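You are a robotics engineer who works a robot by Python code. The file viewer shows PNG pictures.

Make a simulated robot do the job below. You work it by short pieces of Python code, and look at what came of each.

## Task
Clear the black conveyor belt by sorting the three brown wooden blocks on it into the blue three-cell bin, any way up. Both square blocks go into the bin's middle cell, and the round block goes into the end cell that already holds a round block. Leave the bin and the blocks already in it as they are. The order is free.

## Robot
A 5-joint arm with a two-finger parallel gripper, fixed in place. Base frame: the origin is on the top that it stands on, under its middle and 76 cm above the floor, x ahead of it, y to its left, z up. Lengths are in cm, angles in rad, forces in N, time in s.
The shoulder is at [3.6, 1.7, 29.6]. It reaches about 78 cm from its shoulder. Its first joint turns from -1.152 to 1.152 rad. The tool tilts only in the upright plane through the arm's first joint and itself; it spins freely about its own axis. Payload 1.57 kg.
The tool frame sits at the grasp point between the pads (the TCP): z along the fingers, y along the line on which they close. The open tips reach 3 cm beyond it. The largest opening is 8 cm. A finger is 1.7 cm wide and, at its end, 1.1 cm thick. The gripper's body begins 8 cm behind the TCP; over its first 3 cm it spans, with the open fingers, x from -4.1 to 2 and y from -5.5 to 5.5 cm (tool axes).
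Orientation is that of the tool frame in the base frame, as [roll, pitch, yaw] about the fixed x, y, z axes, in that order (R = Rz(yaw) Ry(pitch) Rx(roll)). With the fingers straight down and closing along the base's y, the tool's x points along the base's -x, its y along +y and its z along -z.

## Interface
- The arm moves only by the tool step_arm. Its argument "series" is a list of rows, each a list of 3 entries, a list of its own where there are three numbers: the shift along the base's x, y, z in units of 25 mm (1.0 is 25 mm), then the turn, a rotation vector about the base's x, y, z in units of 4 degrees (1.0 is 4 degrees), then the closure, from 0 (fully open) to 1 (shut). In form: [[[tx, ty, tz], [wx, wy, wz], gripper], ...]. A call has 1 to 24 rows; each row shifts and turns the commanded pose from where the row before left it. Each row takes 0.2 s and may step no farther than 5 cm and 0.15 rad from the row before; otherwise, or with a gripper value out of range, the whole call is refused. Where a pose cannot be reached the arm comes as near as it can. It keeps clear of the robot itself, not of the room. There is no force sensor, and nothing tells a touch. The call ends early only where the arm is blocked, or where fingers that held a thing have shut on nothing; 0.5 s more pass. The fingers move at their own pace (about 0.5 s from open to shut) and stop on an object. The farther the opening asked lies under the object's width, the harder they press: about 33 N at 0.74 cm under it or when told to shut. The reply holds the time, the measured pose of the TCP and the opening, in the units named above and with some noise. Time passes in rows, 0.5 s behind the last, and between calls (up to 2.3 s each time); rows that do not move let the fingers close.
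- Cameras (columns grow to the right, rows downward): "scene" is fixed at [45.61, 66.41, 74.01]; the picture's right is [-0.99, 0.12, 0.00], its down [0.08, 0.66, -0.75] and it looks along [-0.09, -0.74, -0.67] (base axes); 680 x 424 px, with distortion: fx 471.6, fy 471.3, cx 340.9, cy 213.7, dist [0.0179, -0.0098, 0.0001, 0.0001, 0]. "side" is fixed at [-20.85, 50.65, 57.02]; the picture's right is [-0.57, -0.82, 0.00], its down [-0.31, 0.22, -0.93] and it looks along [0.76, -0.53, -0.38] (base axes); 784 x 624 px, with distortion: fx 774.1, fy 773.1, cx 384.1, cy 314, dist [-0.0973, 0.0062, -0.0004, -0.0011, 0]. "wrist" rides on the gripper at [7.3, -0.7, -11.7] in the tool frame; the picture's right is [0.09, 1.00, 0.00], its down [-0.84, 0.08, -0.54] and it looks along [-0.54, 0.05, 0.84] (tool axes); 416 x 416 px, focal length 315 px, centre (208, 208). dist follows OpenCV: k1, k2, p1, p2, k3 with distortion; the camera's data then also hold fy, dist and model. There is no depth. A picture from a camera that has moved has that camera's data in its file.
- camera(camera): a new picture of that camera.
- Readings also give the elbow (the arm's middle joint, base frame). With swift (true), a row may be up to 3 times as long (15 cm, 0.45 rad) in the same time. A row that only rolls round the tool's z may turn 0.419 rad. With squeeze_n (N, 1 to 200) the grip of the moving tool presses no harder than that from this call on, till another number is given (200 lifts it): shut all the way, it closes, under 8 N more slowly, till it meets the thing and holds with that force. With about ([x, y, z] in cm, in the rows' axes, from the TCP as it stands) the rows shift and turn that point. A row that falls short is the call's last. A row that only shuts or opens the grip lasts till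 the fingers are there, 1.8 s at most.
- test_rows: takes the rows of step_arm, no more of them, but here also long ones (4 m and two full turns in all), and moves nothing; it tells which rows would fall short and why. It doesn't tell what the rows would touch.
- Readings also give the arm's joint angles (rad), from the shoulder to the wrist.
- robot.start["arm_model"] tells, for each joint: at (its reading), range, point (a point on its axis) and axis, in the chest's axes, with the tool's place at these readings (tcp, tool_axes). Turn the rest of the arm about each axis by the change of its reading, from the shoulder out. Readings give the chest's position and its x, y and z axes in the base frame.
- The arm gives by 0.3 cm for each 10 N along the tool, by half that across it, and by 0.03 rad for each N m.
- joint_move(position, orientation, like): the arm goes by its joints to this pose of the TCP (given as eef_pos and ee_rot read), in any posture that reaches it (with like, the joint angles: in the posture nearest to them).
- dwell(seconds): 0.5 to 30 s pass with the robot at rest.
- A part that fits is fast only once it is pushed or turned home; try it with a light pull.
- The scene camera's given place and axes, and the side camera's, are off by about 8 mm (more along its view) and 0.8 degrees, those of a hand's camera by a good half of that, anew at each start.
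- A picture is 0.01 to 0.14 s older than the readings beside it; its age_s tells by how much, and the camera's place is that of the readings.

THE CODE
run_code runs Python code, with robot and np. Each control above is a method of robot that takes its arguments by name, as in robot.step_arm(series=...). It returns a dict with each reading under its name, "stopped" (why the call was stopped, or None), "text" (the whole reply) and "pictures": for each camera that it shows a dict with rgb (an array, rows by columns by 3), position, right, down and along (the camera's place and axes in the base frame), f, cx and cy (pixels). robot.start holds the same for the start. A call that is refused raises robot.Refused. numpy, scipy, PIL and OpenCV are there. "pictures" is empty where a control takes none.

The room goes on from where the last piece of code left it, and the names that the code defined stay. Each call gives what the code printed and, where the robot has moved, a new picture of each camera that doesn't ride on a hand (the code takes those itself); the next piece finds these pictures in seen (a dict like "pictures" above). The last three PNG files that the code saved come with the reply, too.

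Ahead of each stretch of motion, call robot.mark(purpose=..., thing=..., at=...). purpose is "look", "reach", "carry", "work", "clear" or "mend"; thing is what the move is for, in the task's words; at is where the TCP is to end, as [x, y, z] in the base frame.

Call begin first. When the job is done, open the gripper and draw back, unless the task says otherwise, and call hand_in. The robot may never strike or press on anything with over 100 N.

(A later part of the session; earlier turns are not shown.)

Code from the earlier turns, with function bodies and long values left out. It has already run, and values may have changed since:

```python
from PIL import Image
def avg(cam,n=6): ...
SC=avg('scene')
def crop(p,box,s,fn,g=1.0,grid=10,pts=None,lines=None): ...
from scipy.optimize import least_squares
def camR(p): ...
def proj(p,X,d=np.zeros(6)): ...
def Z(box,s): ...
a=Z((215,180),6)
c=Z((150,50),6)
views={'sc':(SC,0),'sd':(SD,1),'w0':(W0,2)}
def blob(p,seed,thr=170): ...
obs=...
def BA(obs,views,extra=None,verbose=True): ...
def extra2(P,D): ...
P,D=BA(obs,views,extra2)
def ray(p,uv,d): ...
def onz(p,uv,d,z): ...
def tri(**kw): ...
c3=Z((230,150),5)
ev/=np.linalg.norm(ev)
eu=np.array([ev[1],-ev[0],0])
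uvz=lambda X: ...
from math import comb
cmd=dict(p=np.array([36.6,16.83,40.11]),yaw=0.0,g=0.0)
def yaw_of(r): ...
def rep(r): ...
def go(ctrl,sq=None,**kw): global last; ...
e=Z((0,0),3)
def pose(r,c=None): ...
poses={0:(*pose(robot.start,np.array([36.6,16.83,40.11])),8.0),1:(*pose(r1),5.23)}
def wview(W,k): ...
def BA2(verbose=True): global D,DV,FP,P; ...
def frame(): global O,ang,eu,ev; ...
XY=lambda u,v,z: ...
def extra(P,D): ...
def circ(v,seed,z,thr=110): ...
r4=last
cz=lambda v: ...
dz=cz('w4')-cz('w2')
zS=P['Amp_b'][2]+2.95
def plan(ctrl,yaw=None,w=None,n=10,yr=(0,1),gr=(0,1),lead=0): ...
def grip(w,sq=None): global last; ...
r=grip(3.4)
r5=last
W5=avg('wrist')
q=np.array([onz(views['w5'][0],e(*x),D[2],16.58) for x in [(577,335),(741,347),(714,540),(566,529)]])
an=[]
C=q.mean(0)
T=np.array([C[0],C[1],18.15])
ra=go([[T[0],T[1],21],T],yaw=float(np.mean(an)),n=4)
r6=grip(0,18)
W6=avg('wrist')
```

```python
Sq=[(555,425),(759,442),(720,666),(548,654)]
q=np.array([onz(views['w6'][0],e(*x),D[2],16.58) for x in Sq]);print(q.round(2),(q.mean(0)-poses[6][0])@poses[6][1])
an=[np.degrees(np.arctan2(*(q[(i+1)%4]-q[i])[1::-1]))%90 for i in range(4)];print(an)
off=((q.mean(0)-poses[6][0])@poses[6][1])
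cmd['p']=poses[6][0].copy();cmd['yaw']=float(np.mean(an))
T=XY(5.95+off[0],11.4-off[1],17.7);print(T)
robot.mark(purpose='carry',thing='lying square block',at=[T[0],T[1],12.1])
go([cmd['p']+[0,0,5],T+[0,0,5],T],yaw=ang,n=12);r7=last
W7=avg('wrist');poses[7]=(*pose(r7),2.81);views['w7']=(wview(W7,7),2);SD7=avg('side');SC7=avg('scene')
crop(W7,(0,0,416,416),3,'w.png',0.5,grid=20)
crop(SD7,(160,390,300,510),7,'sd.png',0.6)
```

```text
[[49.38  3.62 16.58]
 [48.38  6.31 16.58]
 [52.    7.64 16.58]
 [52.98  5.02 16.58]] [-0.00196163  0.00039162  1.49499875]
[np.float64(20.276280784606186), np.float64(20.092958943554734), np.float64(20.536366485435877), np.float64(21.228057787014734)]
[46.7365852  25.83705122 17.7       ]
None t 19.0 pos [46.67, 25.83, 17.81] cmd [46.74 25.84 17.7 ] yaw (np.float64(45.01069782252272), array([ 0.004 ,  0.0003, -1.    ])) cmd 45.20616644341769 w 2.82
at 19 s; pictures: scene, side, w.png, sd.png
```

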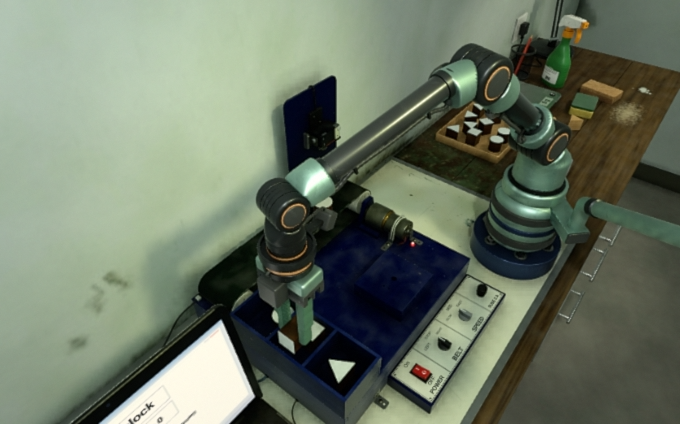

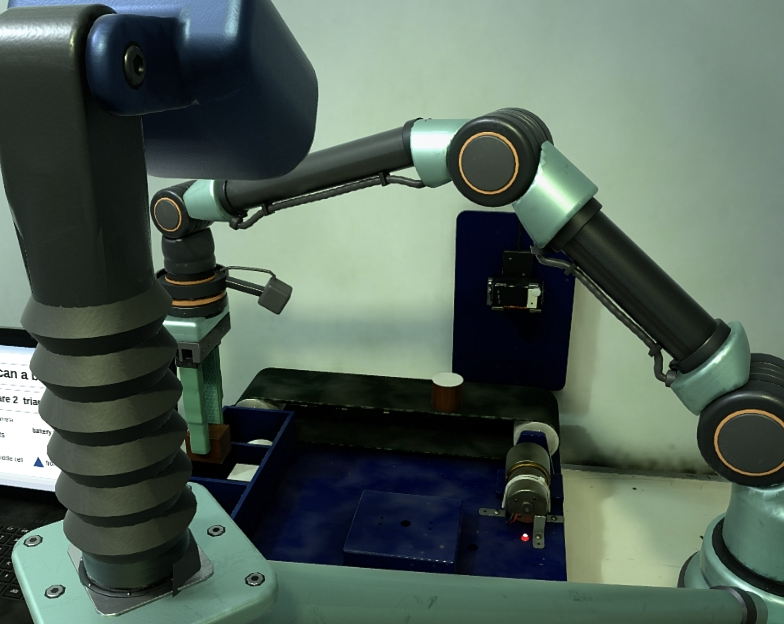

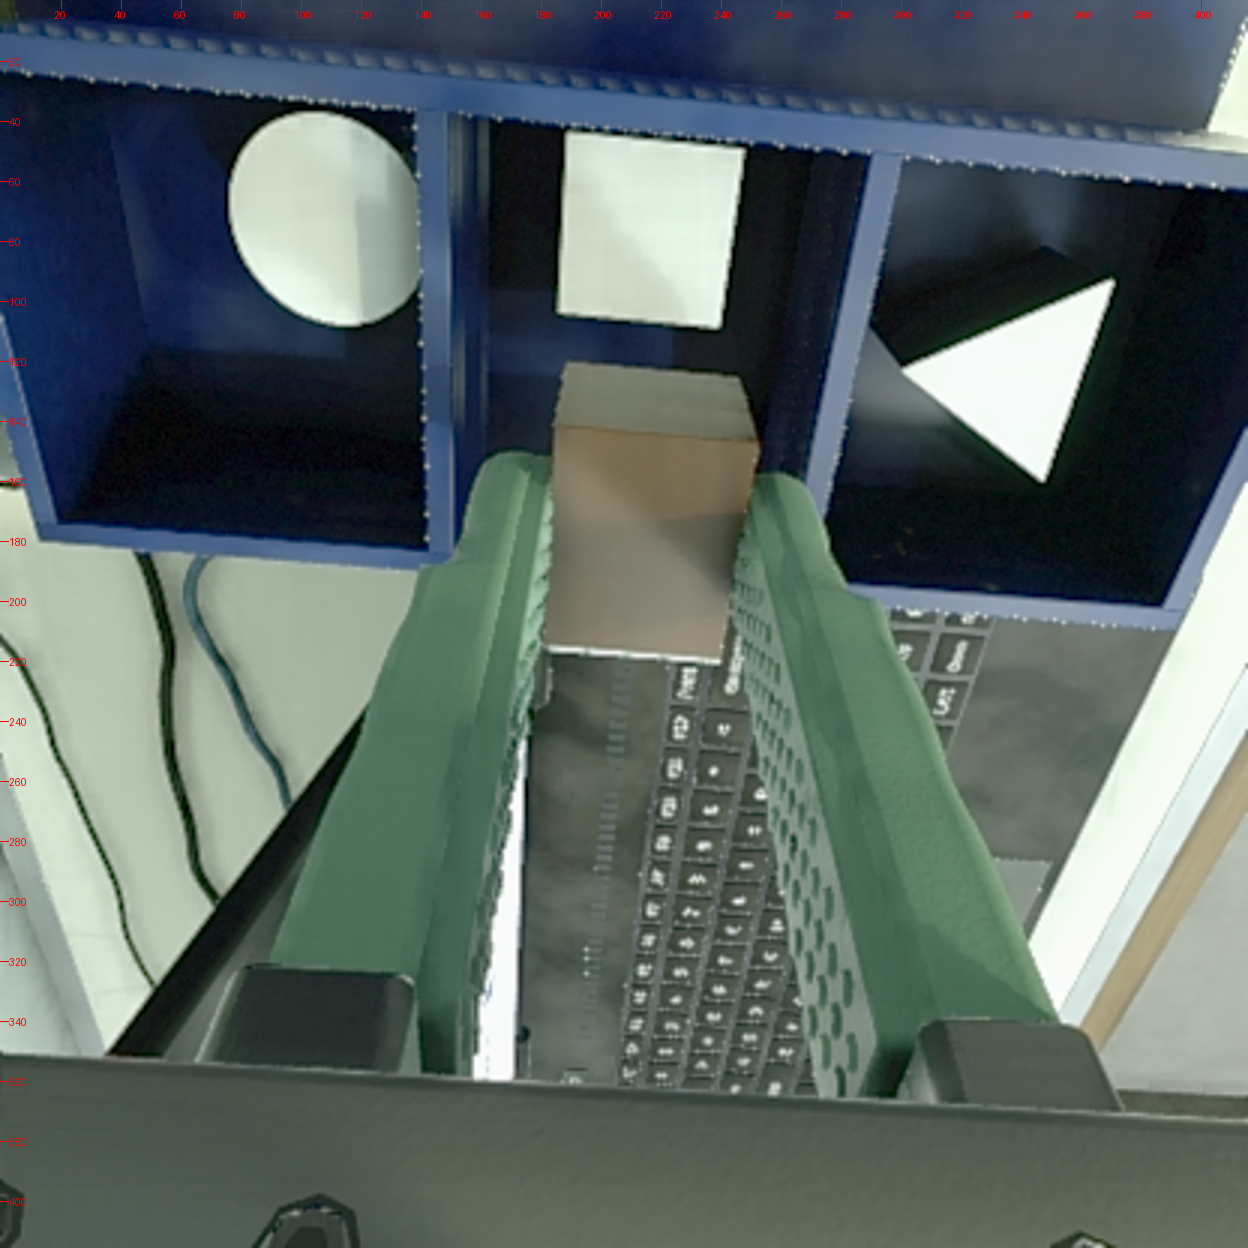

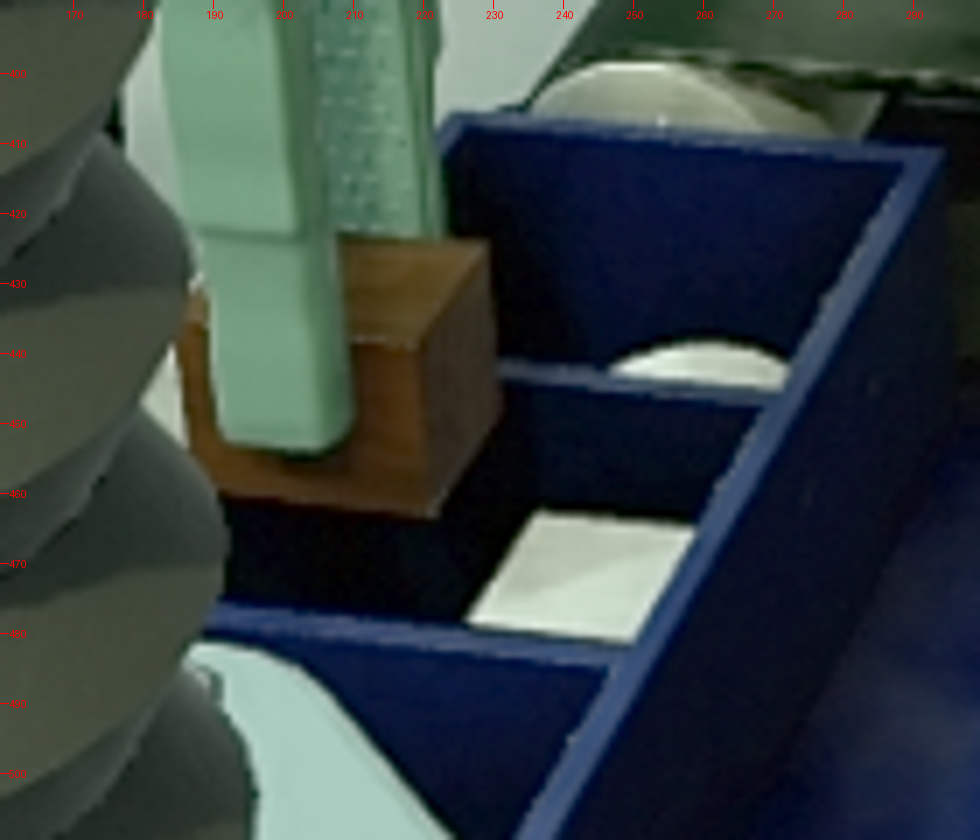

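```python
for n,q in dict(B2=(39,539),I2=(60,523),I3=(428,550),I4=(416,108),M1=(447,112),M4=(872,153),B3=(1181,630),T1=(900,371),T2=(1117,277),T3=(1045,485),FL2=(153,353)).items():
    print(n,(proj(views['w7'][0],P[n],D[2])[0]-e(*q)).round(1)); 
    if n!='FL2': obs[n]['w7']=e(*q)
obs['B1']['w5']=e(938,516);obs['I1']['w5']=e(963,526)
obs['B1']['w6']=e(984,613);obs['I1']['w6']=e(1012,625);obs['B2']['w6']=e(1033,884);obs['I2']['w6']=e(1050,866)
b7=Z((160,390),7)
obs['A2a']=dict(sd=b7(536,511),w7=e(557,314));obs['A2b']=dict(sd=b7(466,624),w7=e(721,330))
obs['S2a']=dict(sd=b7(488,242),w7=e(555,425));obs['S2b']=dict(sd=b7(419,344),w7=e(759,442));obs['S2c']=dict(sd=b7(432,517),w7=e(740,377));obs['S2d']=dict(sd=b7(501,412),w7=e(567,362))
BA2(False);frame()
for n in ('I1','I2','I3','I4','M1','M4','FL2','Amp_b','A2a','A2b','S2a','S2b','S2c','S2d','R'): print(n,uvz(P[n]),{v:(proj(views[v][0],P[n],DV[v])[0]-uv).round(1).tolist() for v,uv in obs[n].items()})
dz=cz('w7')-cz('w6');print('bottom',P['Amp_b'][2]+dz)
for q in Sq: print('S',uvz(onz(views['w7'][0],e(*q),DV['w7'],P['Amp_b'][2]+2.93+dz)))
for q in [(567,362),(740,377)]: print('Sb',uvz(onz(views['w7'][0],e(*q),DV['w7'],P['Amp_b'][2]+dz)))
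for q in [(557,314),(721,330)]: print('A',uvz(onz(views['w7'][0],e(*q),DV['w7'],P['FL2'][2]+3.77)))
for q in [(300,541),(850,584),(1165,606)]: print('far wall',uvz(onz(views['w7'][0],e(*q),DV['w7'],P['I2'][2])))
C,rr=circ('w7',(100,70),P['Rbin'][2],90);print(uvz(C),rr)
print(uvz(poses[7][0]))
```

```text
B2 [ 3.2 -0.3]
I2 [ 2.4 -1.4]
I3 [ 2.7 -1. ]
I4 [3.7 0.3]
M1 [4.1 0.1]
M4 [ 3.8 -0.3]
B3 [ 2.8 -0.4]
T1 [ 1.8 -0. ]
T2 [ 3.  -0.2]
T3 [ 2.4 -0.1]
FL2 [ 6.4 24.6]
[[ 0.882 -0.033  0.918 -0.    -0.005 -0.005]
 [-0.025  0.07   1.091  0.005 -0.004  0.004]
 [-0.243  0.1    0.811  0.003 -0.005  0.   ]] [ 0.1  -0.02 -0.02 -0.  ] 77.809342783891
O [50.7038311  13.57980959  0.        ] ang 45.24536766891108
I1 [ 0.53  0.5  12.5 ] {'w0': [-1.1, 0.5], 'w1': [0.4, -0.2], 'w2': [0.4, -0.1], 'w3': [-0.2, 0.2], 'w5': [-0.1, 0.2], 'w6': [-0.3, -0.2]}
I2 [ 8.16  0.5  12.49] {'w0': [-0.6, 1.2], 'w1': [0.2, 0.1], 'w2': [0.2, 0.3], 'w3': [0.4, -0.2], 'w7': [-0.3, -0.5], 'w6': [0.5, 0.4]}
I3 [ 8.13  7.6  12.53] {'w0': [0.7, -0.3], 'w1': [-0.4, 0.2], 'w7': [0.1, -0.2]}
I4 [ 0.53  7.62 12.53] {'w0': [0.1, 0.4], 'w1': [-0.4, -0.4], 'w3': [-0.4, -0.2], 'w4': [0.3, -0.0], 'w7': [0.1, 0.4]}
M1 [ 0.53  8.11 12.52] {'w0': [-0.5, 0.4], 'w3': [-0.2, -0.4], 'w4': [-0.0, 0.1], 'w7': [0.5, 0.1]}
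M4 [ 0.53 14.66 12.52] {'w0': [0.2, -1.0], 'w3': [0.3, -0.1], 'w4': [-1.0, 0.2], 'w7': [0.4, -0.0]}
FL2 [8.16 0.51 7.6 ] {'w0': [-0.0, -0.0], 'w3': [-0.1, -0.0], 'w4': [-0.0, -0.0]}
Amp_b [ 2.58 -1.54 13.64] {'sc': [0.3, -0.0], 'sd': [0.2, -0.1], 'w0': [0.2, -0.3], 'w1': [-0.1, 0.2]}
A2a [ 3.72  9.83 11.34] {'sd': [-0.0, -0.0], 'w7': [-0.0, -0.0]}
A2b [ 3.75 12.84 11.3 ] {'sd': [-0.3, -0.1], 'w7': [-0.0, -0.1]}
S2a [ 3.95 10.13 16.2 ] {'sd': [-0.1, -0.0], 'w7': [-0.0, -0.0]}
S2b [ 3.96 13.01 16.17] {'sd': [-0.3, -0.1], 'w7': [-0.0, -0.1]}
S2c [ 3.99 13.03 13.25] {'sd': [0.1, 0.0], 'w7': [0.0, 0.0]}
S2d [ 3.98 10.13 13.25] {'sd': [0.1, 0.0], 'w7': [0.0, 0.1]}
R [-17.43  -2.52  16.86] {'sc': [0.1, 0.2], 'sd': [0.2, -0.1], 'w0': [0.1, 0.1]}
bottom 13.336953830103324
S [ 3.92 10.13 16.27]
S [ 3.92 13.   16.27]
S [ 7.79 12.99 16.27]
S [ 7.8  10.19 16.27]
Sb [ 3.95 10.14 13.34]
Sb [ 3.96 13.02 13.34]
A [ 3.71  9.83 11.37]
A [ 3.74 12.83 11.37]
far wall [ 8.18  5.1  12.49]
far wall [ 8.21 15.96 12.49]
far wall [ 8.16 22.41 12.49]
[ 2.65  5.69 10.79] 1.7491236855645507
[ 5.86 11.49 17.81]
at 19 s; pictures: none, as the robot has not moved
```

```python
cmd['p']=poses[7][0].copy()
T=cmd['p']+0.09*eu-0.18*ev+[0,0,-5.65]
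robot.mark(purpose='carry',thing='lying square block',at=T.tolist())
go([[T[0],T[1],17.7],[T[0],T[1],17.3],T],n=9);r8=last
W8=avg('wrist')
poses[8]=(*pose(r8),2.81);views['w8']=(wview(W8,8),2)
print(uvz(poses[8][0]))
crop(W8,(0,0,416,416),3,'w.png',0.5,grid=20)
```

```text
None t 21.1 pos [46.76, 25.73, 12.06] cmd [46.86 25.77 12.16] yaw (np.float64(45.01110951063034), array([ 0.0011,  0.0003, -1.    ])) cmd 45.20616644341769 w 2.82
[ 5.85 11.36 12.06]
at 21 s; pictures: scene, side, w.png
```

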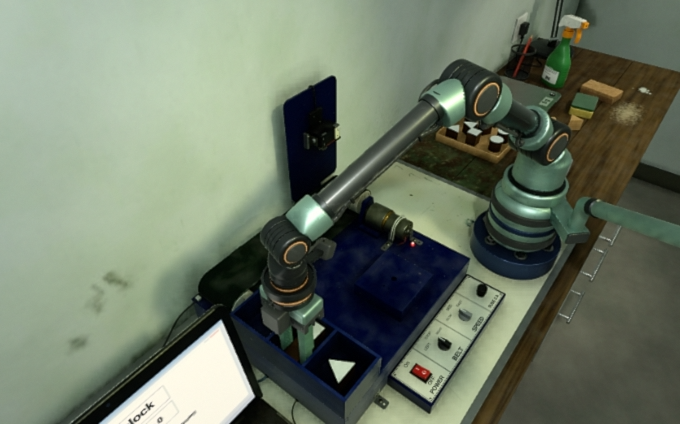

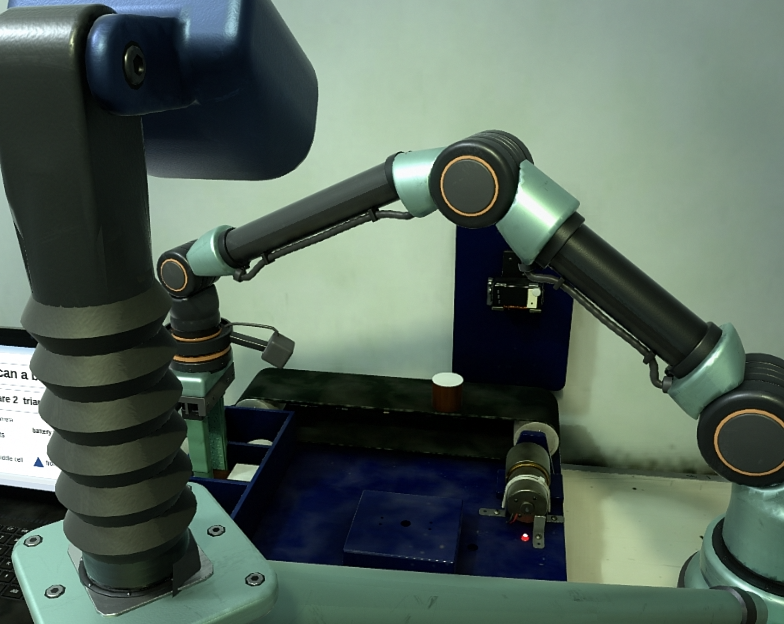

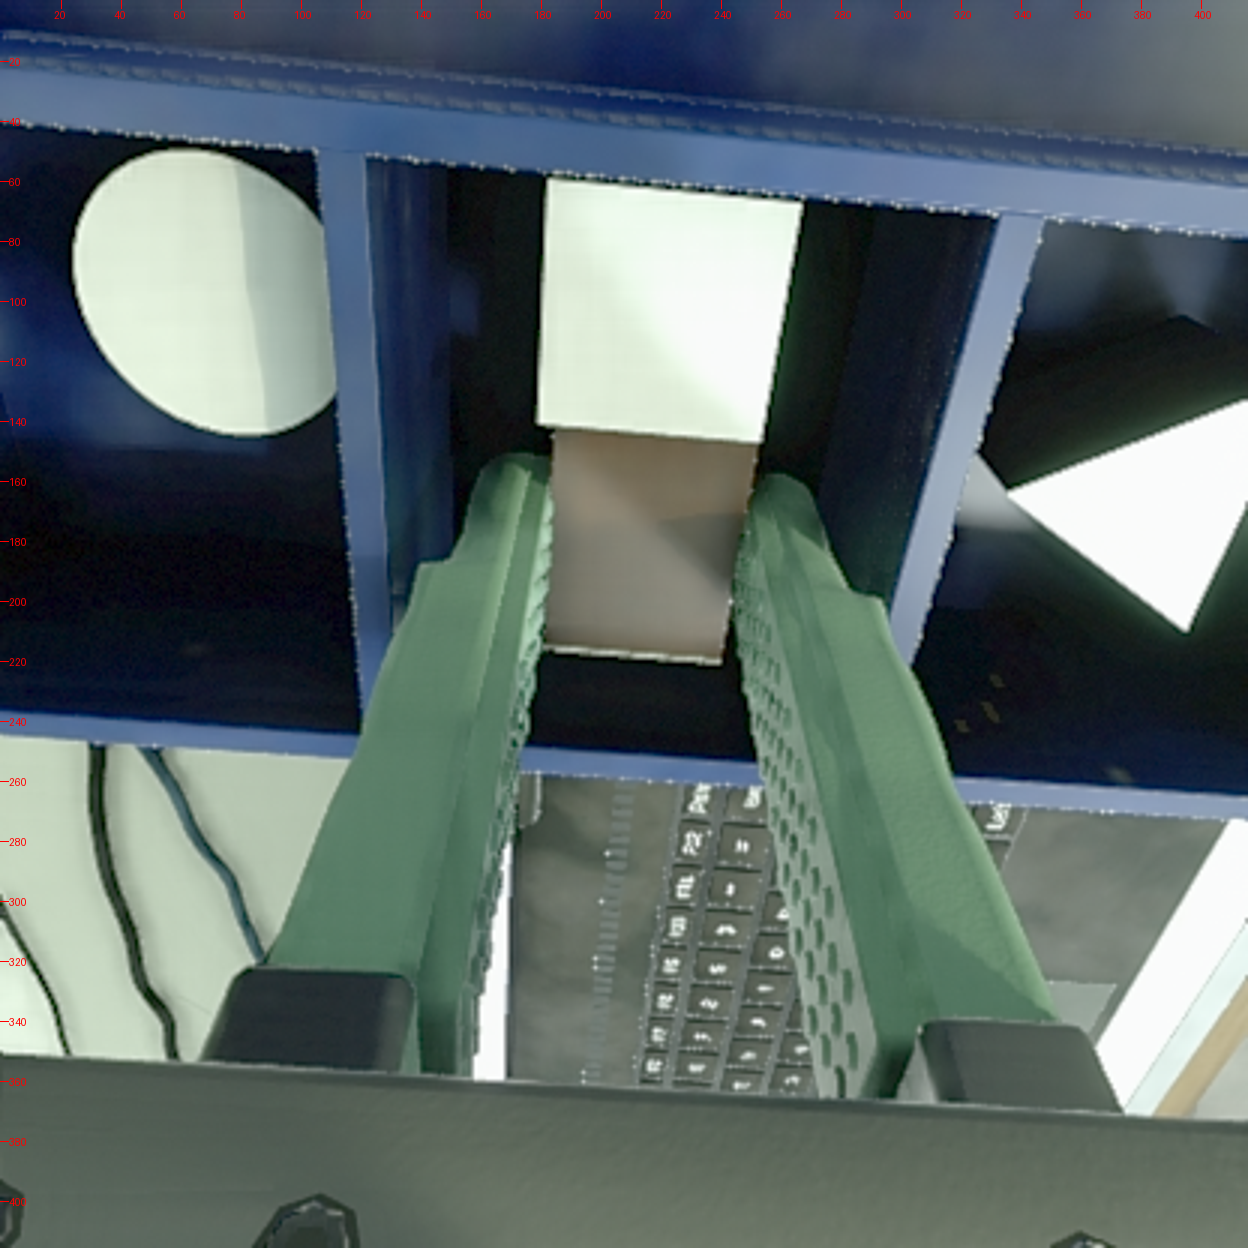

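```python
from scipy.optimize import minimize
E=np.array([2.65,5.70])
def clr(c,th,half=3.05,det=False):
    d=np.array([-np.sin(th),np.cos(th)]);n=np.array([d[1],-d[0]])
    pts=np.array([c+s*h*d+t*n for s in(-1,1) for h in (1.7,half) for t in (-.85,0,.85)])
    L=[c[0]-1.75-.53,8.16-c[0]-1.75,c[1]-1.75-.5,7.61-c[1]-1.75,np.linalg.norm(c-E)-3.5,
       pts[:,0].min()-.53,8.16-pts[:,0].max(),pts[:,1].min()-.5,7.61-pts[:,1].max(),np.linalg.norm(pts-E,axis=1).min()-1.75]
    return np.round(L,2) if det else min(L)
for th in range(-100,21,10):
    s=minimize(lambda c:-clr(c,np.radians(th)),[5.5,3.2],method='Nelder-Mead');print('yaw',th+45,s.x.round(2),round(-s.fun,2))
a5=Z((270,0),5);b5=Z((260,0),3)
for n,kw in dict(camR=dict(sc=a5(337,640),sd=b5(829,877)),camL=dict(sc=a5(265,742),sd=b5(712,926)),camLL=dict(sc=a5(185,742),sd=b5(688,913)),camLt=dict(sc=a5(268,668),sd=b5(712,853))).items():
    X,r=tri(**kw);print(n,uvz(X),r)
print(P['R'],circ('w0',(47,104),P['R'][2]))
```

```text
yaw -55 [4.65 2.51] 0.26
yaw -45 [4.8  2.56] 0.31
yaw -35 [4.72 2.53] 0.28
yaw -25 [4.75 2.59] 0.25
yaw -15 [4.96 2.89] 0.13
yaw -5 [5.2  3.19] 0.08
yaw 5 [5.46 3.47] 0.09
yaw 15 [5.74 3.73] 0.16
yaw 25 [6.02 3.95] 0.3
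yaw 35 [6.08 3.98] 0.33
yaw 45 [6.06 3.9 ] 0.35
yaw 55 [6.08 3.98] 0.33
yaw 65 [6.11 4.24] 0.21
camR [-26.72  -6.41  26.55] [-0.   0.4  0.1 -0.2]
camL [-22.49  -6.45  24.29] [-0.   0.2  0.  -0.1]
camLL [-21.47  -9.52  23.57] [-0.   0.1  0.  -0. ]
camLt [-22.39  -6.14  27.41] [-0.   1.3  0.4 -0.7]
[40.21523816 -0.5717271  16.8638057 ] (array([40.25201228, -0.57305732, 16.8638057 ]), np.float64(1.784828628898887))
at 21 s; pictures: none, as the robot has not moved
```

```python
robot.mark(purpose='clear',thing='lying square block',at=(cmd['p']+[0,0,4]).tolist())
r=grip(3.4)
assert r['gripper_width']>3.15
cmd['p']=(cmd['p']+np.array(r['eef_pos'])+r8['eef_pos'])/3
T=np.array([40.23,-0.57,22.3])
robot.mark(purpose='reach',thing='round block',at=[40.23,-0.57,18.3])
go([cmd['p']+[0,0,12.5],T+[0,0,3.5],T],w=5.0,n=14,lead=4.2,gr=(0.45,0.8));r9=last
W9=avg('wrist');poses[9]=(*pose(r9),5.0);views['w9']=(wview(W9,9),2);DV['w9']=D[2]
crop(W9,(0,0,416,416),3,'w.png',0.6,grid=20)
crop(avg('scene'),(250,20,420,240),5,'sc.png',0.6,grid=20)
print(circ('w9',(213,145),P['R'][2]))
```

```text
None t 22.3 pos [46.94, 25.66, 12.11] cmd [46.86 25.77 12.16] yaw (np.float64(45.01104159767071), array([ 0.0025,  0.0017, -1.    ])) cmd 45.20616644341769 w 3.38
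None t 25.6 pos [40.17, -0.48, 22.32] cmd [40.23 -0.57 22.3 ] yaw (np.float64(44.89640335973537), array([-0.0025,  0.0011, -1.    ])) cmd 45.20616644341769 w 5.05
(array([40.24509937, -0.44562451, 16.8638057 ]), np.float64(1.7594115905604275))
at 26 s; pictures: scene, side, w.png, sc.png
```

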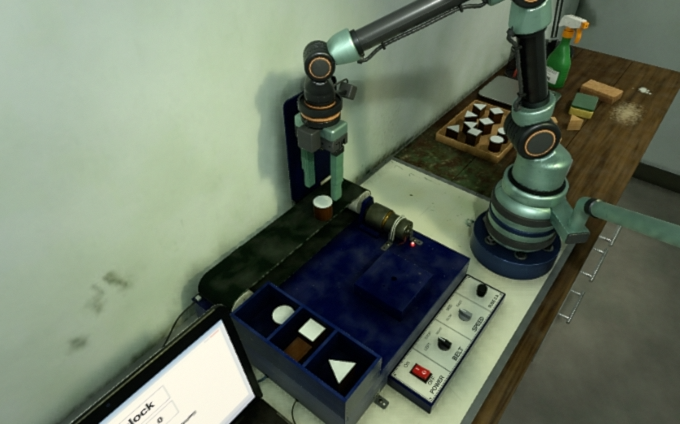

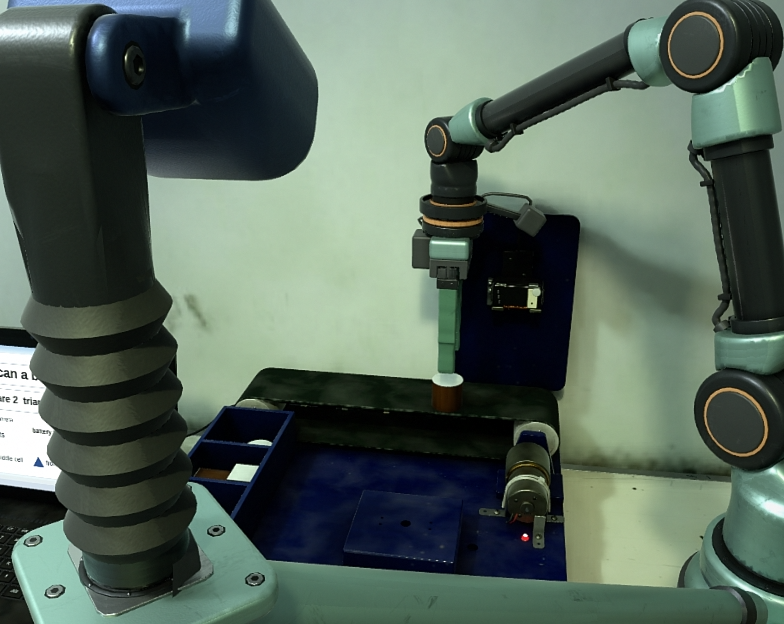

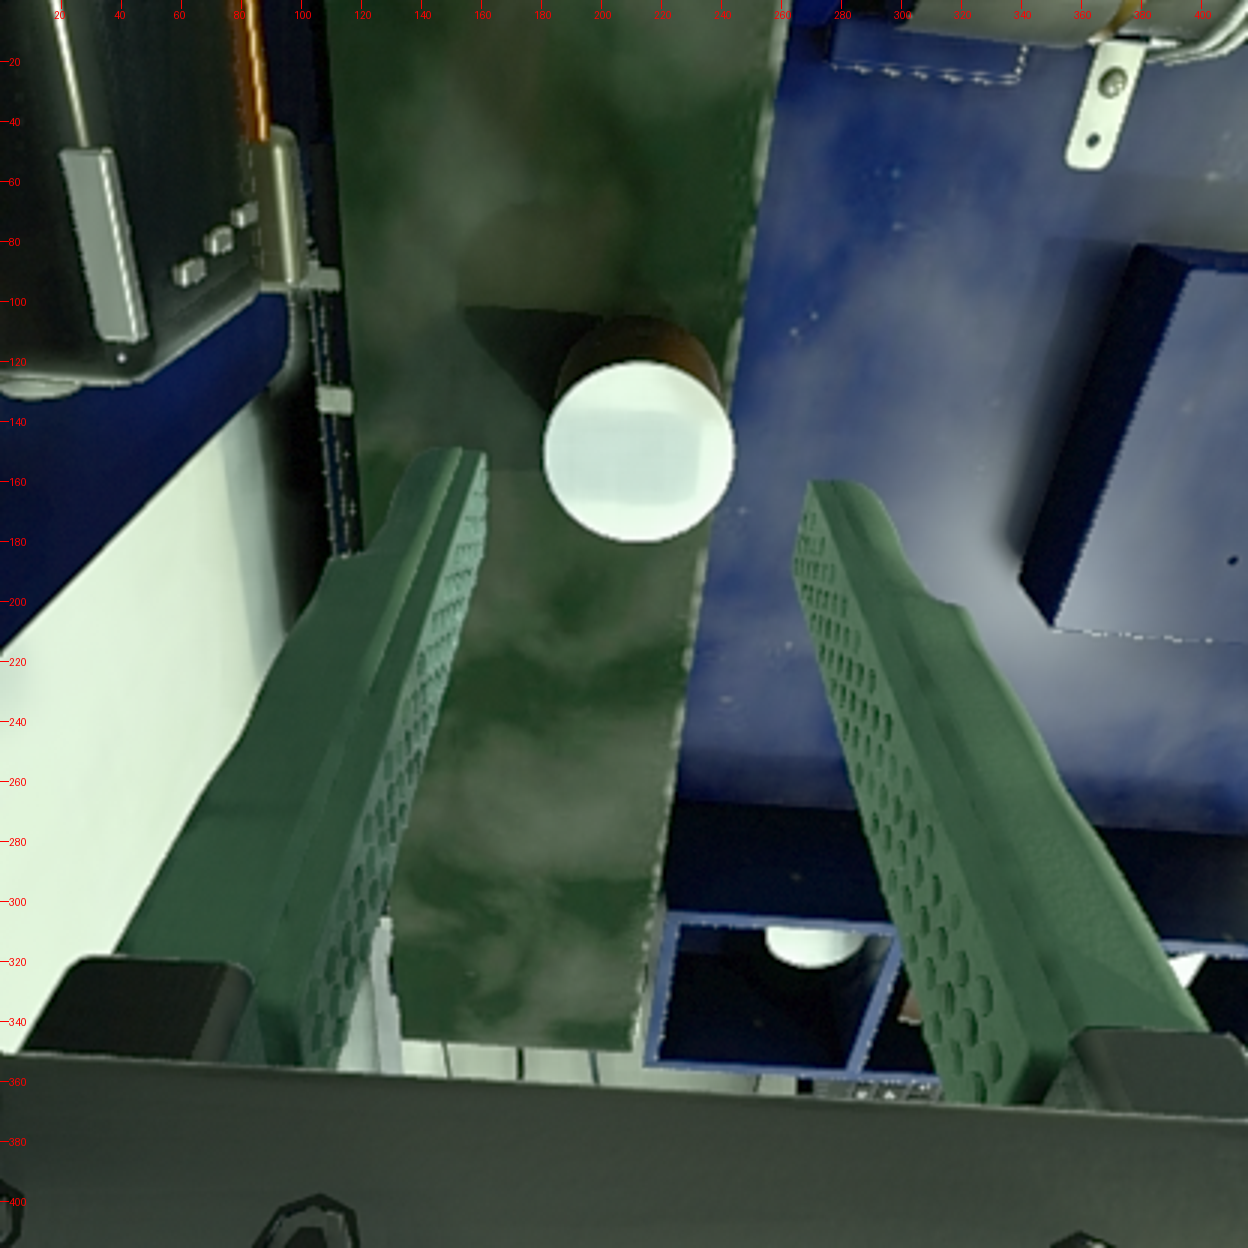

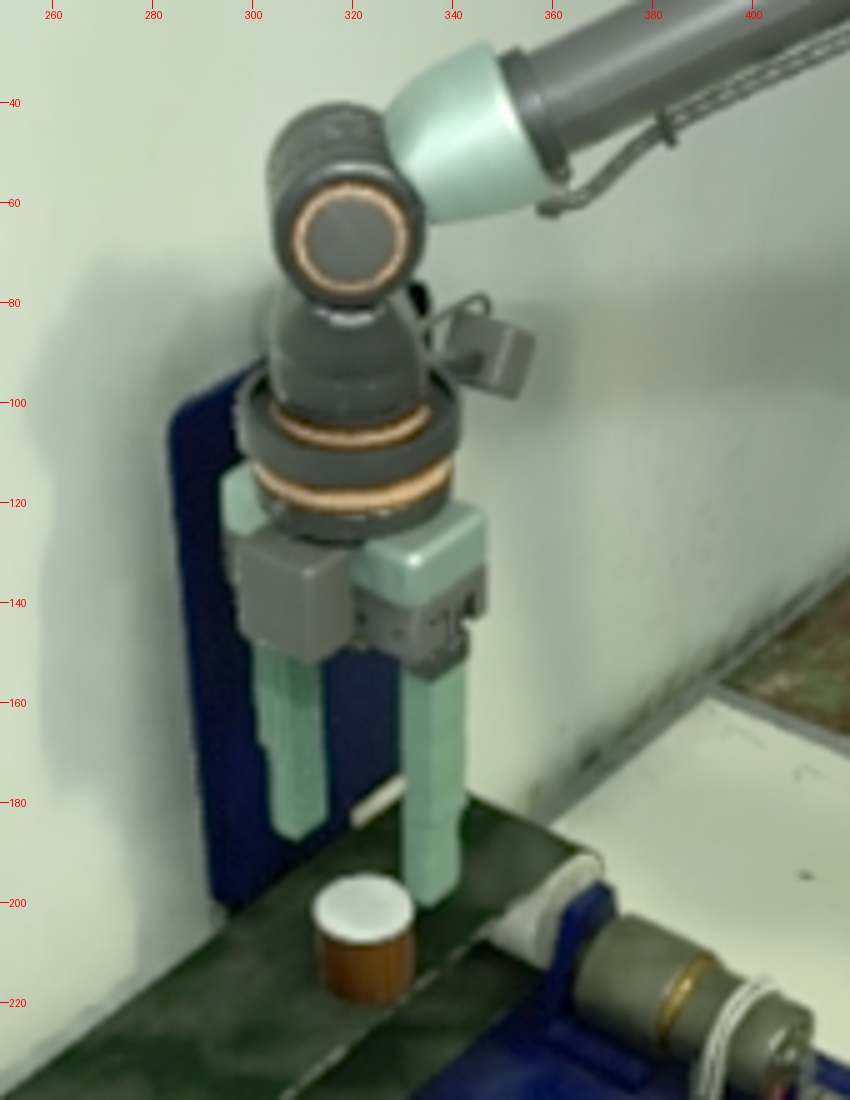

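```python
print([uvz(onz(views['w9'][0],e(*q),D[2],z)) for q,z in [((140,380),27.5),((300,285),24.3),((30,400),27.5)]])
cmd['p']=poses[9][0].copy()
T=np.array([40.24,-0.45,18.35])
robot.mark(purpose='reach',thing='round block',at=T.tolist())
ra=go([[T[0],T[1],21],T],n=4)
r10=grip(0,18)
W10=avg('wrist');poses[10]=((np.array(ra['eef_pos'])+r10['eef_pos'])/2,pose(r10)[1],3.3);views['w10']=(wview(W10,10),2);DV['w10']=D[2]
crop(W10,(0,0,416,416),2,'w0.png',0.6,grid=20)
C,rr=circ('w10',(213,185),P['R'][2],70);off=(C-poses[10][0])@poses[10][1];print(C,rr,off)
assert 3.0<r10['gripper_width']<3.6 and np.abs(off[:2]).max()<0.35
cmd['p']=poses[10][0].copy()
T=XY(6.06+off[0],3.92-off[1],17.9);print(T)
robot.mark(purpose='carry',thing='round block',at=[T[0],T[1],12.3])
go([cmd['p']+[0,0,5],T+[0,0,5],T],n=13);r11=last
W11=avg('wrist');poses[11]=(*pose(r11),3.3);views['w11']=(wview(W11,11),2);SD11=avg('side');SC11=avg('scene')
crop(W11,(0,0,416,416),3,'w.png',0.5,grid=20)
crop(SD11,(140,260,320,510),5,'sd.png',0.6)
```

```text
[array([-21.98,  -6.17,  27.5 ]), array([-21.83,  -6.11,  24.3 ]), array([-21.79,  -6.9 ,  27.5 ])]
None t 26.8 pos [40.21, -0.41, 18.41] cmd [40.24 -0.45 18.35] yaw (np.float64(44.896140218879204), array([-0.004 ,  0.0011, -1.    ])) cmd 45.20616644341769 w 5.05
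None t 28.1 pos [40.26, -0.42, 18.46] cmd [40.24 -0.45 18.35] yaw (np.float64(44.896140218879204), array([-0.004 ,  0.0011, -1.    ])) cmd 45.20616644341769 w 3.37
[40.27559137 -0.3921266  16.8638057 ] 1.7876341305011751 [-0.04804121 -0.01809178  1.5710465 ]
[52.14013277 20.62177329 17.9       ]
None t 31.2 pos [52.19, 20.57, 17.93] cmd [52.14 20.62 17.9 ] yaw (np.float64(44.89593437475749), array([-0.0047,  0.0004, -1.    ])) cmd 45.20616644341769 w 3.37
at 31 s; pictures: scene, side, w0.png, w.png, sd.png
```

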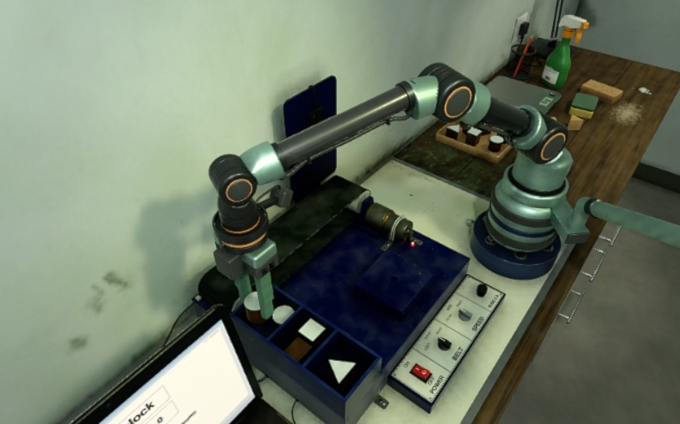

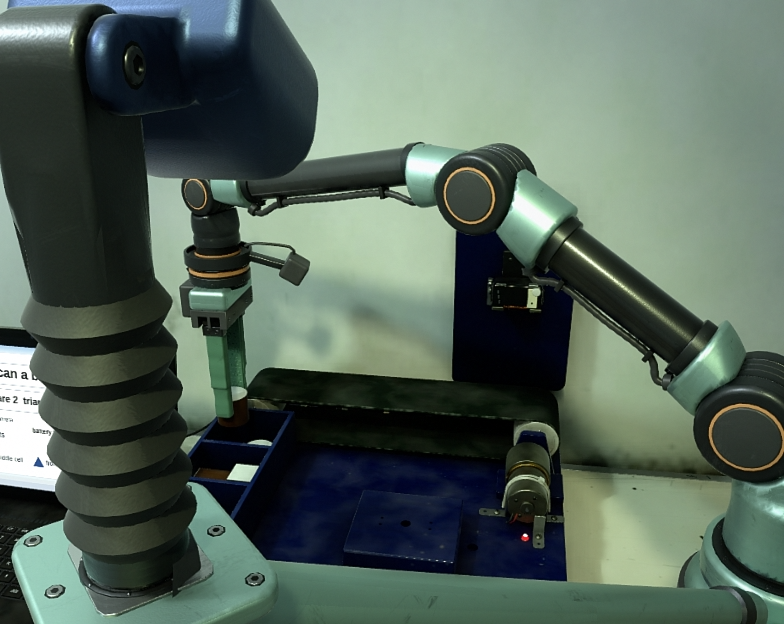

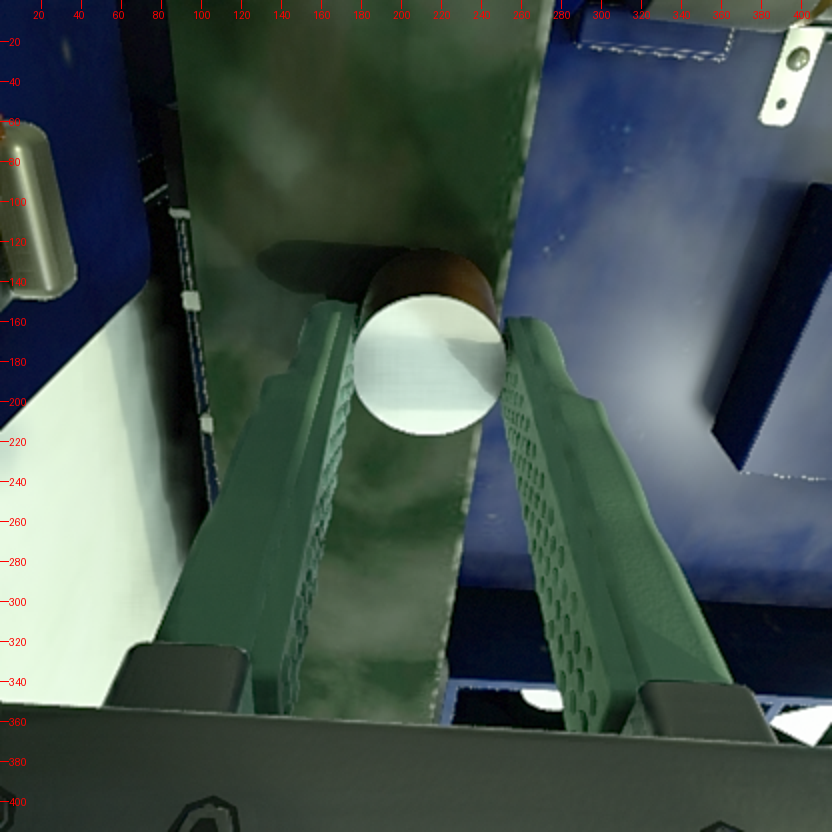

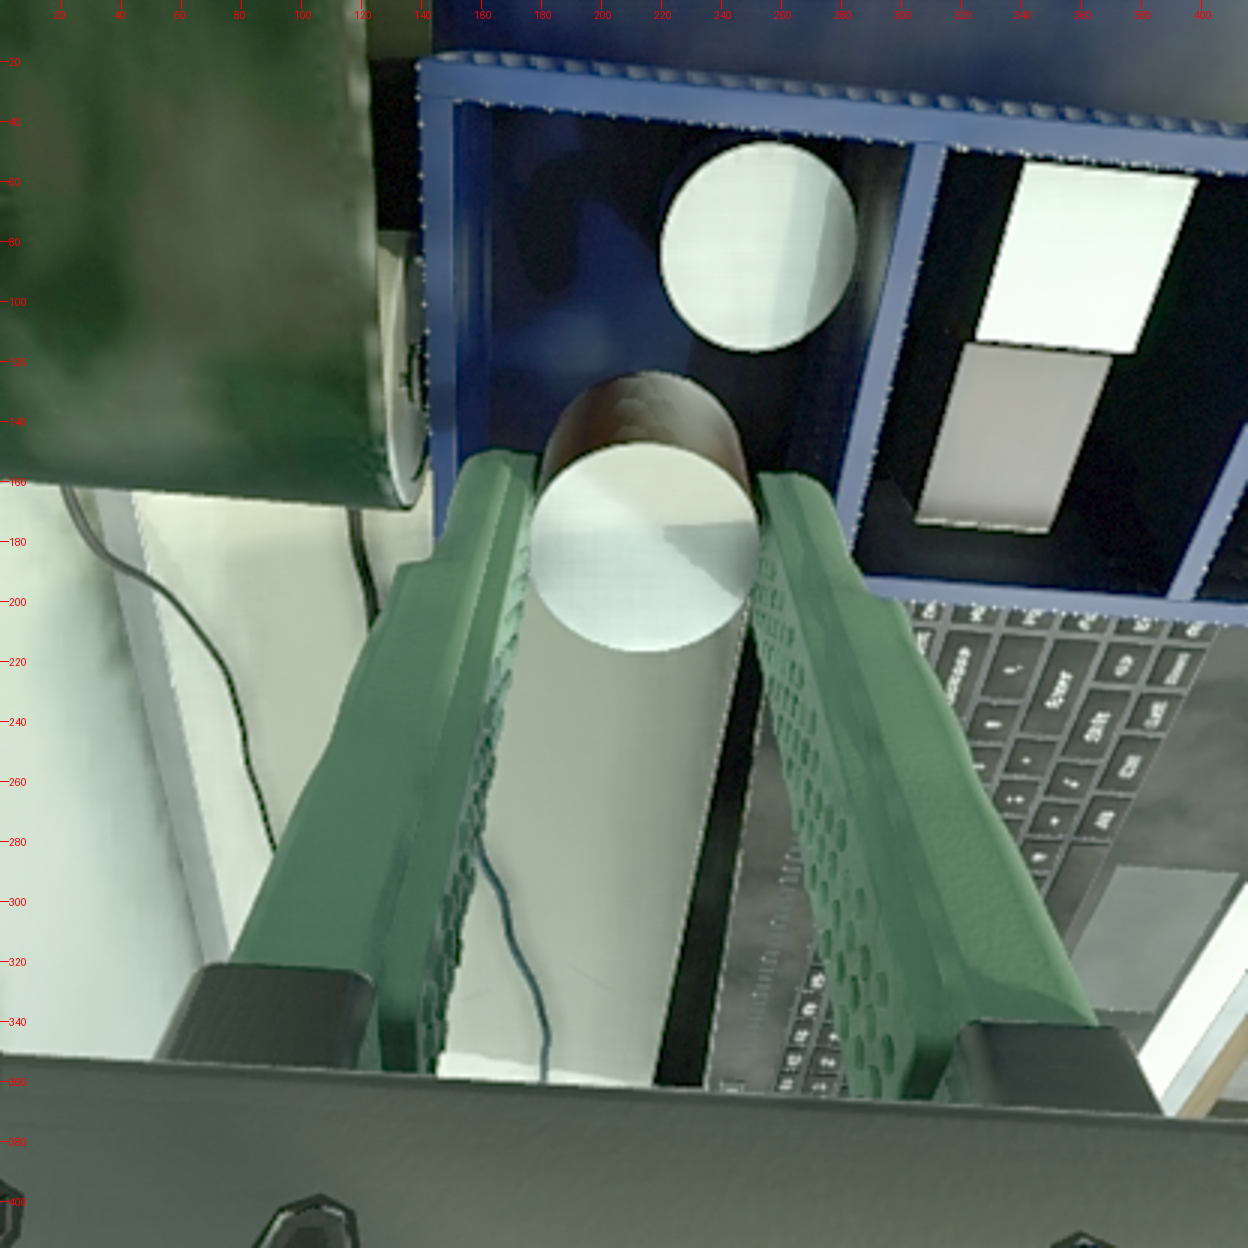

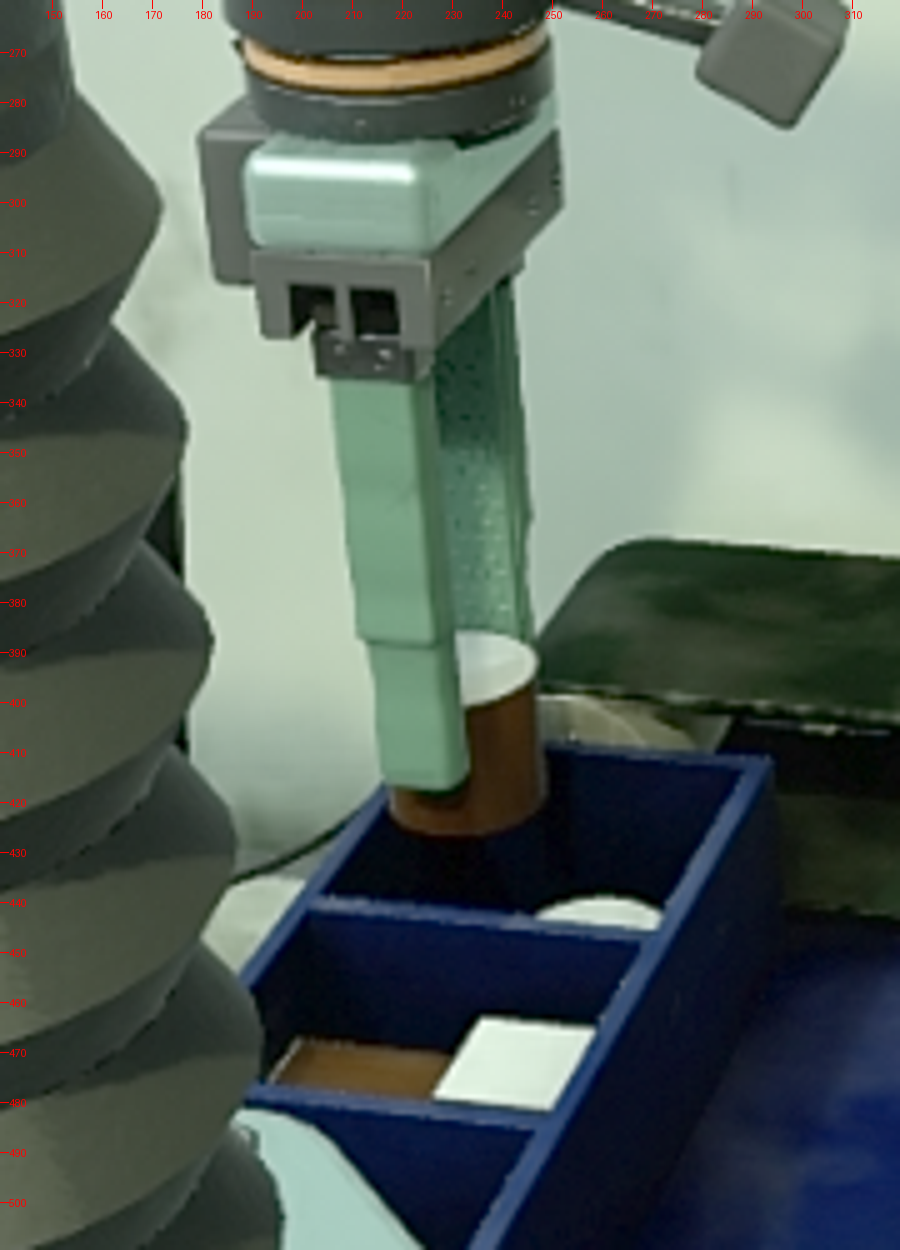

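```python
for n,q in dict(B1=(417,59),I1=(454,99),I4=(914,142),M1=(948,146)).items():
    print(n,(proj(views['w11'][0],P[n],D[2])[0]-e(*q)).round(1)); obs[n]['w11']=e(*q)
obs['A2a']['w11']=e(976,339);obs['A2b']['w11']=e(1134,354)
BA2(False);frame()
for n in ('I1','I2','I3','I4','FL2','R','Amp_b'): print(n,uvz(P[n]))
dz=cz('w11')-cz('w10');print('bottom',P['Amp_b'][2]+dz)
def circ_pts(v,qs,z):
    X=np.array([onz(views[v][0],q,DV[v],z) for q in qs])
    s=least_squares(lambda c:np.linalg.norm(X[:,:2]-c[:2],axis=1)-c[2],np.r_[X[:,:2].mean(0),1.7]);return uvz(np.r_[s.x[:2],z]),s.x[2]
print('held',circ_pts('w11',[e(*q) for q in [(645,443),(530,548),(759,553),(642,652),(560,475),(728,476),(566,625),(722,623)]],P['R'][2]+dz))
print('held bottom front',uvz(onz(views['w11'][0],e(647,371),DV['w11'],P['Amp_b'][2]+dz)))
C,rr=circ('w11',(245,82),P['Rbin'][2],90);print('other',uvz(C),rr)
for q in [(870,577),(1168,598)]: print('far wall',uvz(onz(views['w11'][0],e(*q),DV['w11'],P['I2'][2])))
for q in [(462,463),(827,485)]: print('fing',uvz(onz(views['w11'][0],e(*q),DV['w11'],poses[11][0][2]-3)))
print('tcp',uvz(poses[11][0]))
print('laptop base edge',[uvz(onz(views['w0'][0],c(1240,378),DV['w0'],z)) for z in (1.5,2)],'lid',[uvz(onz(SC,a(65,765),D[0],z)) for z in (21,22)],uvz(onz(views['w0'][0],c3(185,560),DV['w0'],21.5)))
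```

```text
B1 [ 1.1 -0.1]
I1 [0.4 1.1]
I4 [-0.2  1. ]
M1 [-1.5  0.7]
[[ 0.895 -0.046  0.956 -0.001 -0.006 -0.005]
 [-0.025  0.041  1.183  0.004 -0.004  0.004]
 [-0.217  0.087  0.828  0.003 -0.007  0.   ]] [ 0.09 -0.02 -0.02 -0.01] 82.74234230808165
O [50.7270601  13.57593489  0.        ] ang 45.2599592936696
I1 [ 0.52  0.51 12.51]
I2 [ 8.15  0.51 12.49]
I3 [ 8.11  7.6  12.53]
I4 [ 0.52  7.64 12.52]
FL2 [8.15 0.51 7.61]
R [-17.44  -2.49  16.87]
Amp_b [ 2.56 -1.52 13.65]
bottom 13.104910988743821
held (array([ 6.03,  3.86, 16.33]), np.float64(1.754200559406855))
held bottom front [ 4.25  3.8  13.1 ]
other [ 2.63  5.73 10.79] 1.7584317395740627
far wall [ 8.23  8.66 12.49]
far wall [ 8.21 14.77 12.49]
fing [ 5.38  0.93 14.93]
fing [ 5.28  6.77 14.93]
tcp [ 6.    3.88 17.93]
laptop base edge [array([12.56, 24.93,  1.5 ]), array([12.3 , 24.84,  2.  ])] lid [array([11.48,  4.49, 21.  ]), array([11.89,  5.19, 22.  ])] [12.28  4.6  21.5 ]
at 31 s; pictures: none, as the robot has not moved
```

```python
cmd['p']=poses[11][0].copy()
T=cmd['p']+0.03*eu+0.09*ev+[0,0,-5.47]
robot.mark(purpose='carry',thing='round block',at=T.tolist())
go([[T[0],T[1],17.6],T],n=8);r12=last
W12=avg('wrist')
print(uvz(np.array(r12['eef_pos'])))
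crop(W12,(0,0,416,416),2,'w.png',0.5,grid=20)
```

```text
None t 33.3 pos [52.16, 20.67, 12.49] cmd [52.15 20.65 12.46] yaw (np.float64(44.89593437475749), array([-0.0047,  0.0004, -1.    ])) cmd 45.20616644341769 w 3.37
[ 6.05  3.98 12.49]
at 33 s; pictures: scene, side, w.png
```

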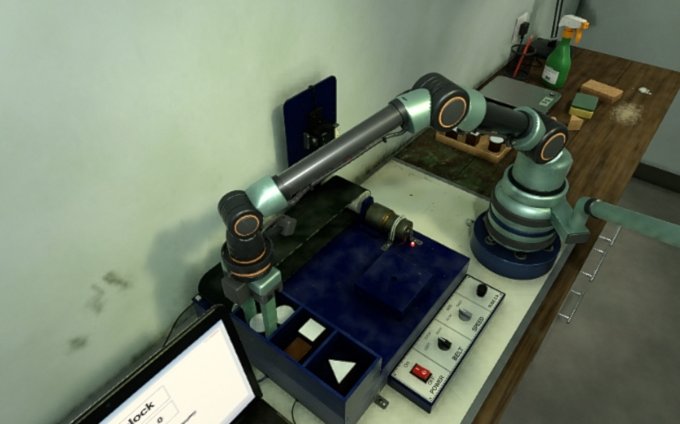

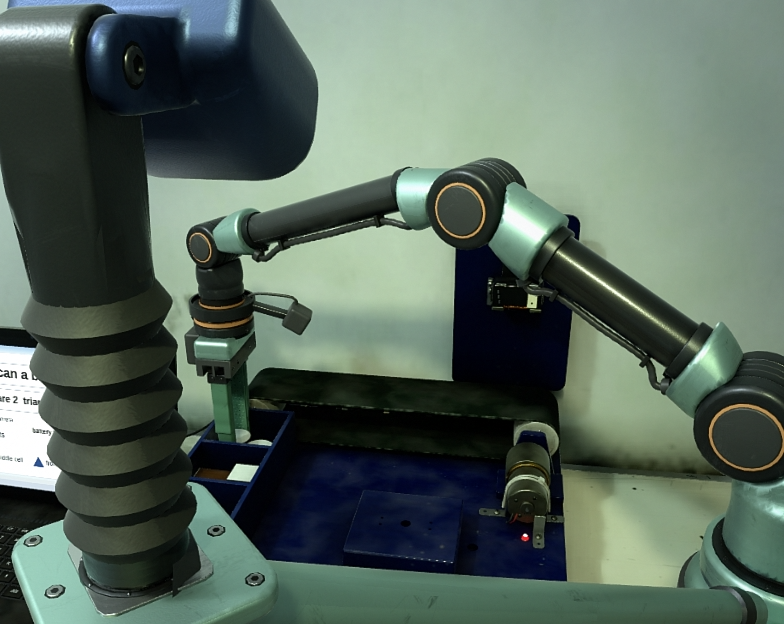

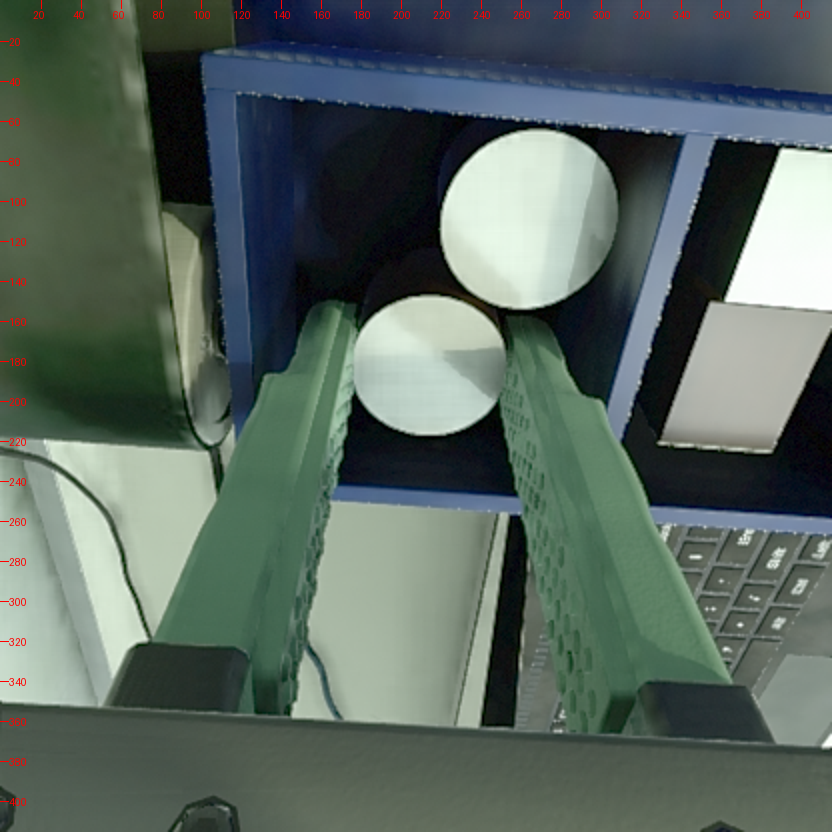

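```python
T=XY(1.5,8.0,27.0)
robot.mark(purpose='clear',thing='round block',at=T.tolist())
r=grip(3.95)
assert r['gripper_width']>3.65
go([cmd['p']+[0,0,10.5],T],w=8.0,n=10,lead=4.5,gr=(0.55,1.0))
WF=avg('wrist');SCF=avg('scene');SDF=avg('side')
crop(WF,(0,0,416,416),2,'w.png',0.55,grid=0)
crop(SCF,(180,160,520,424),4,'sc.png',0.6,grid=0)
Image.fromarray(np.clip(np.abs(SCF['rgb']-SC['rgb'])*3,0,255).astype(np.uint8)).resize((1360,848)).save('diff.png')
```

```text
None t 33.8 pos [52.16, 20.67, 12.47] cmd [52.15 20.65 12.46] yaw (np.float64(44.896140218879204), array([-0.004 ,  0.0011, -1.    ])) cmd 45.20616644341769 w 3.97
None t 36.3 pos [46.02, 20.39, 26.93] cmd [46.1  20.27 27.  ] yaw (np.float64(44.89627815134428), array([ 0.0032,  0.001 , -1.    ])) cmd 45.20616644341769 w 7.91
at 36 s; pictures: scene, side, w.png, sc.png, diff.png
```

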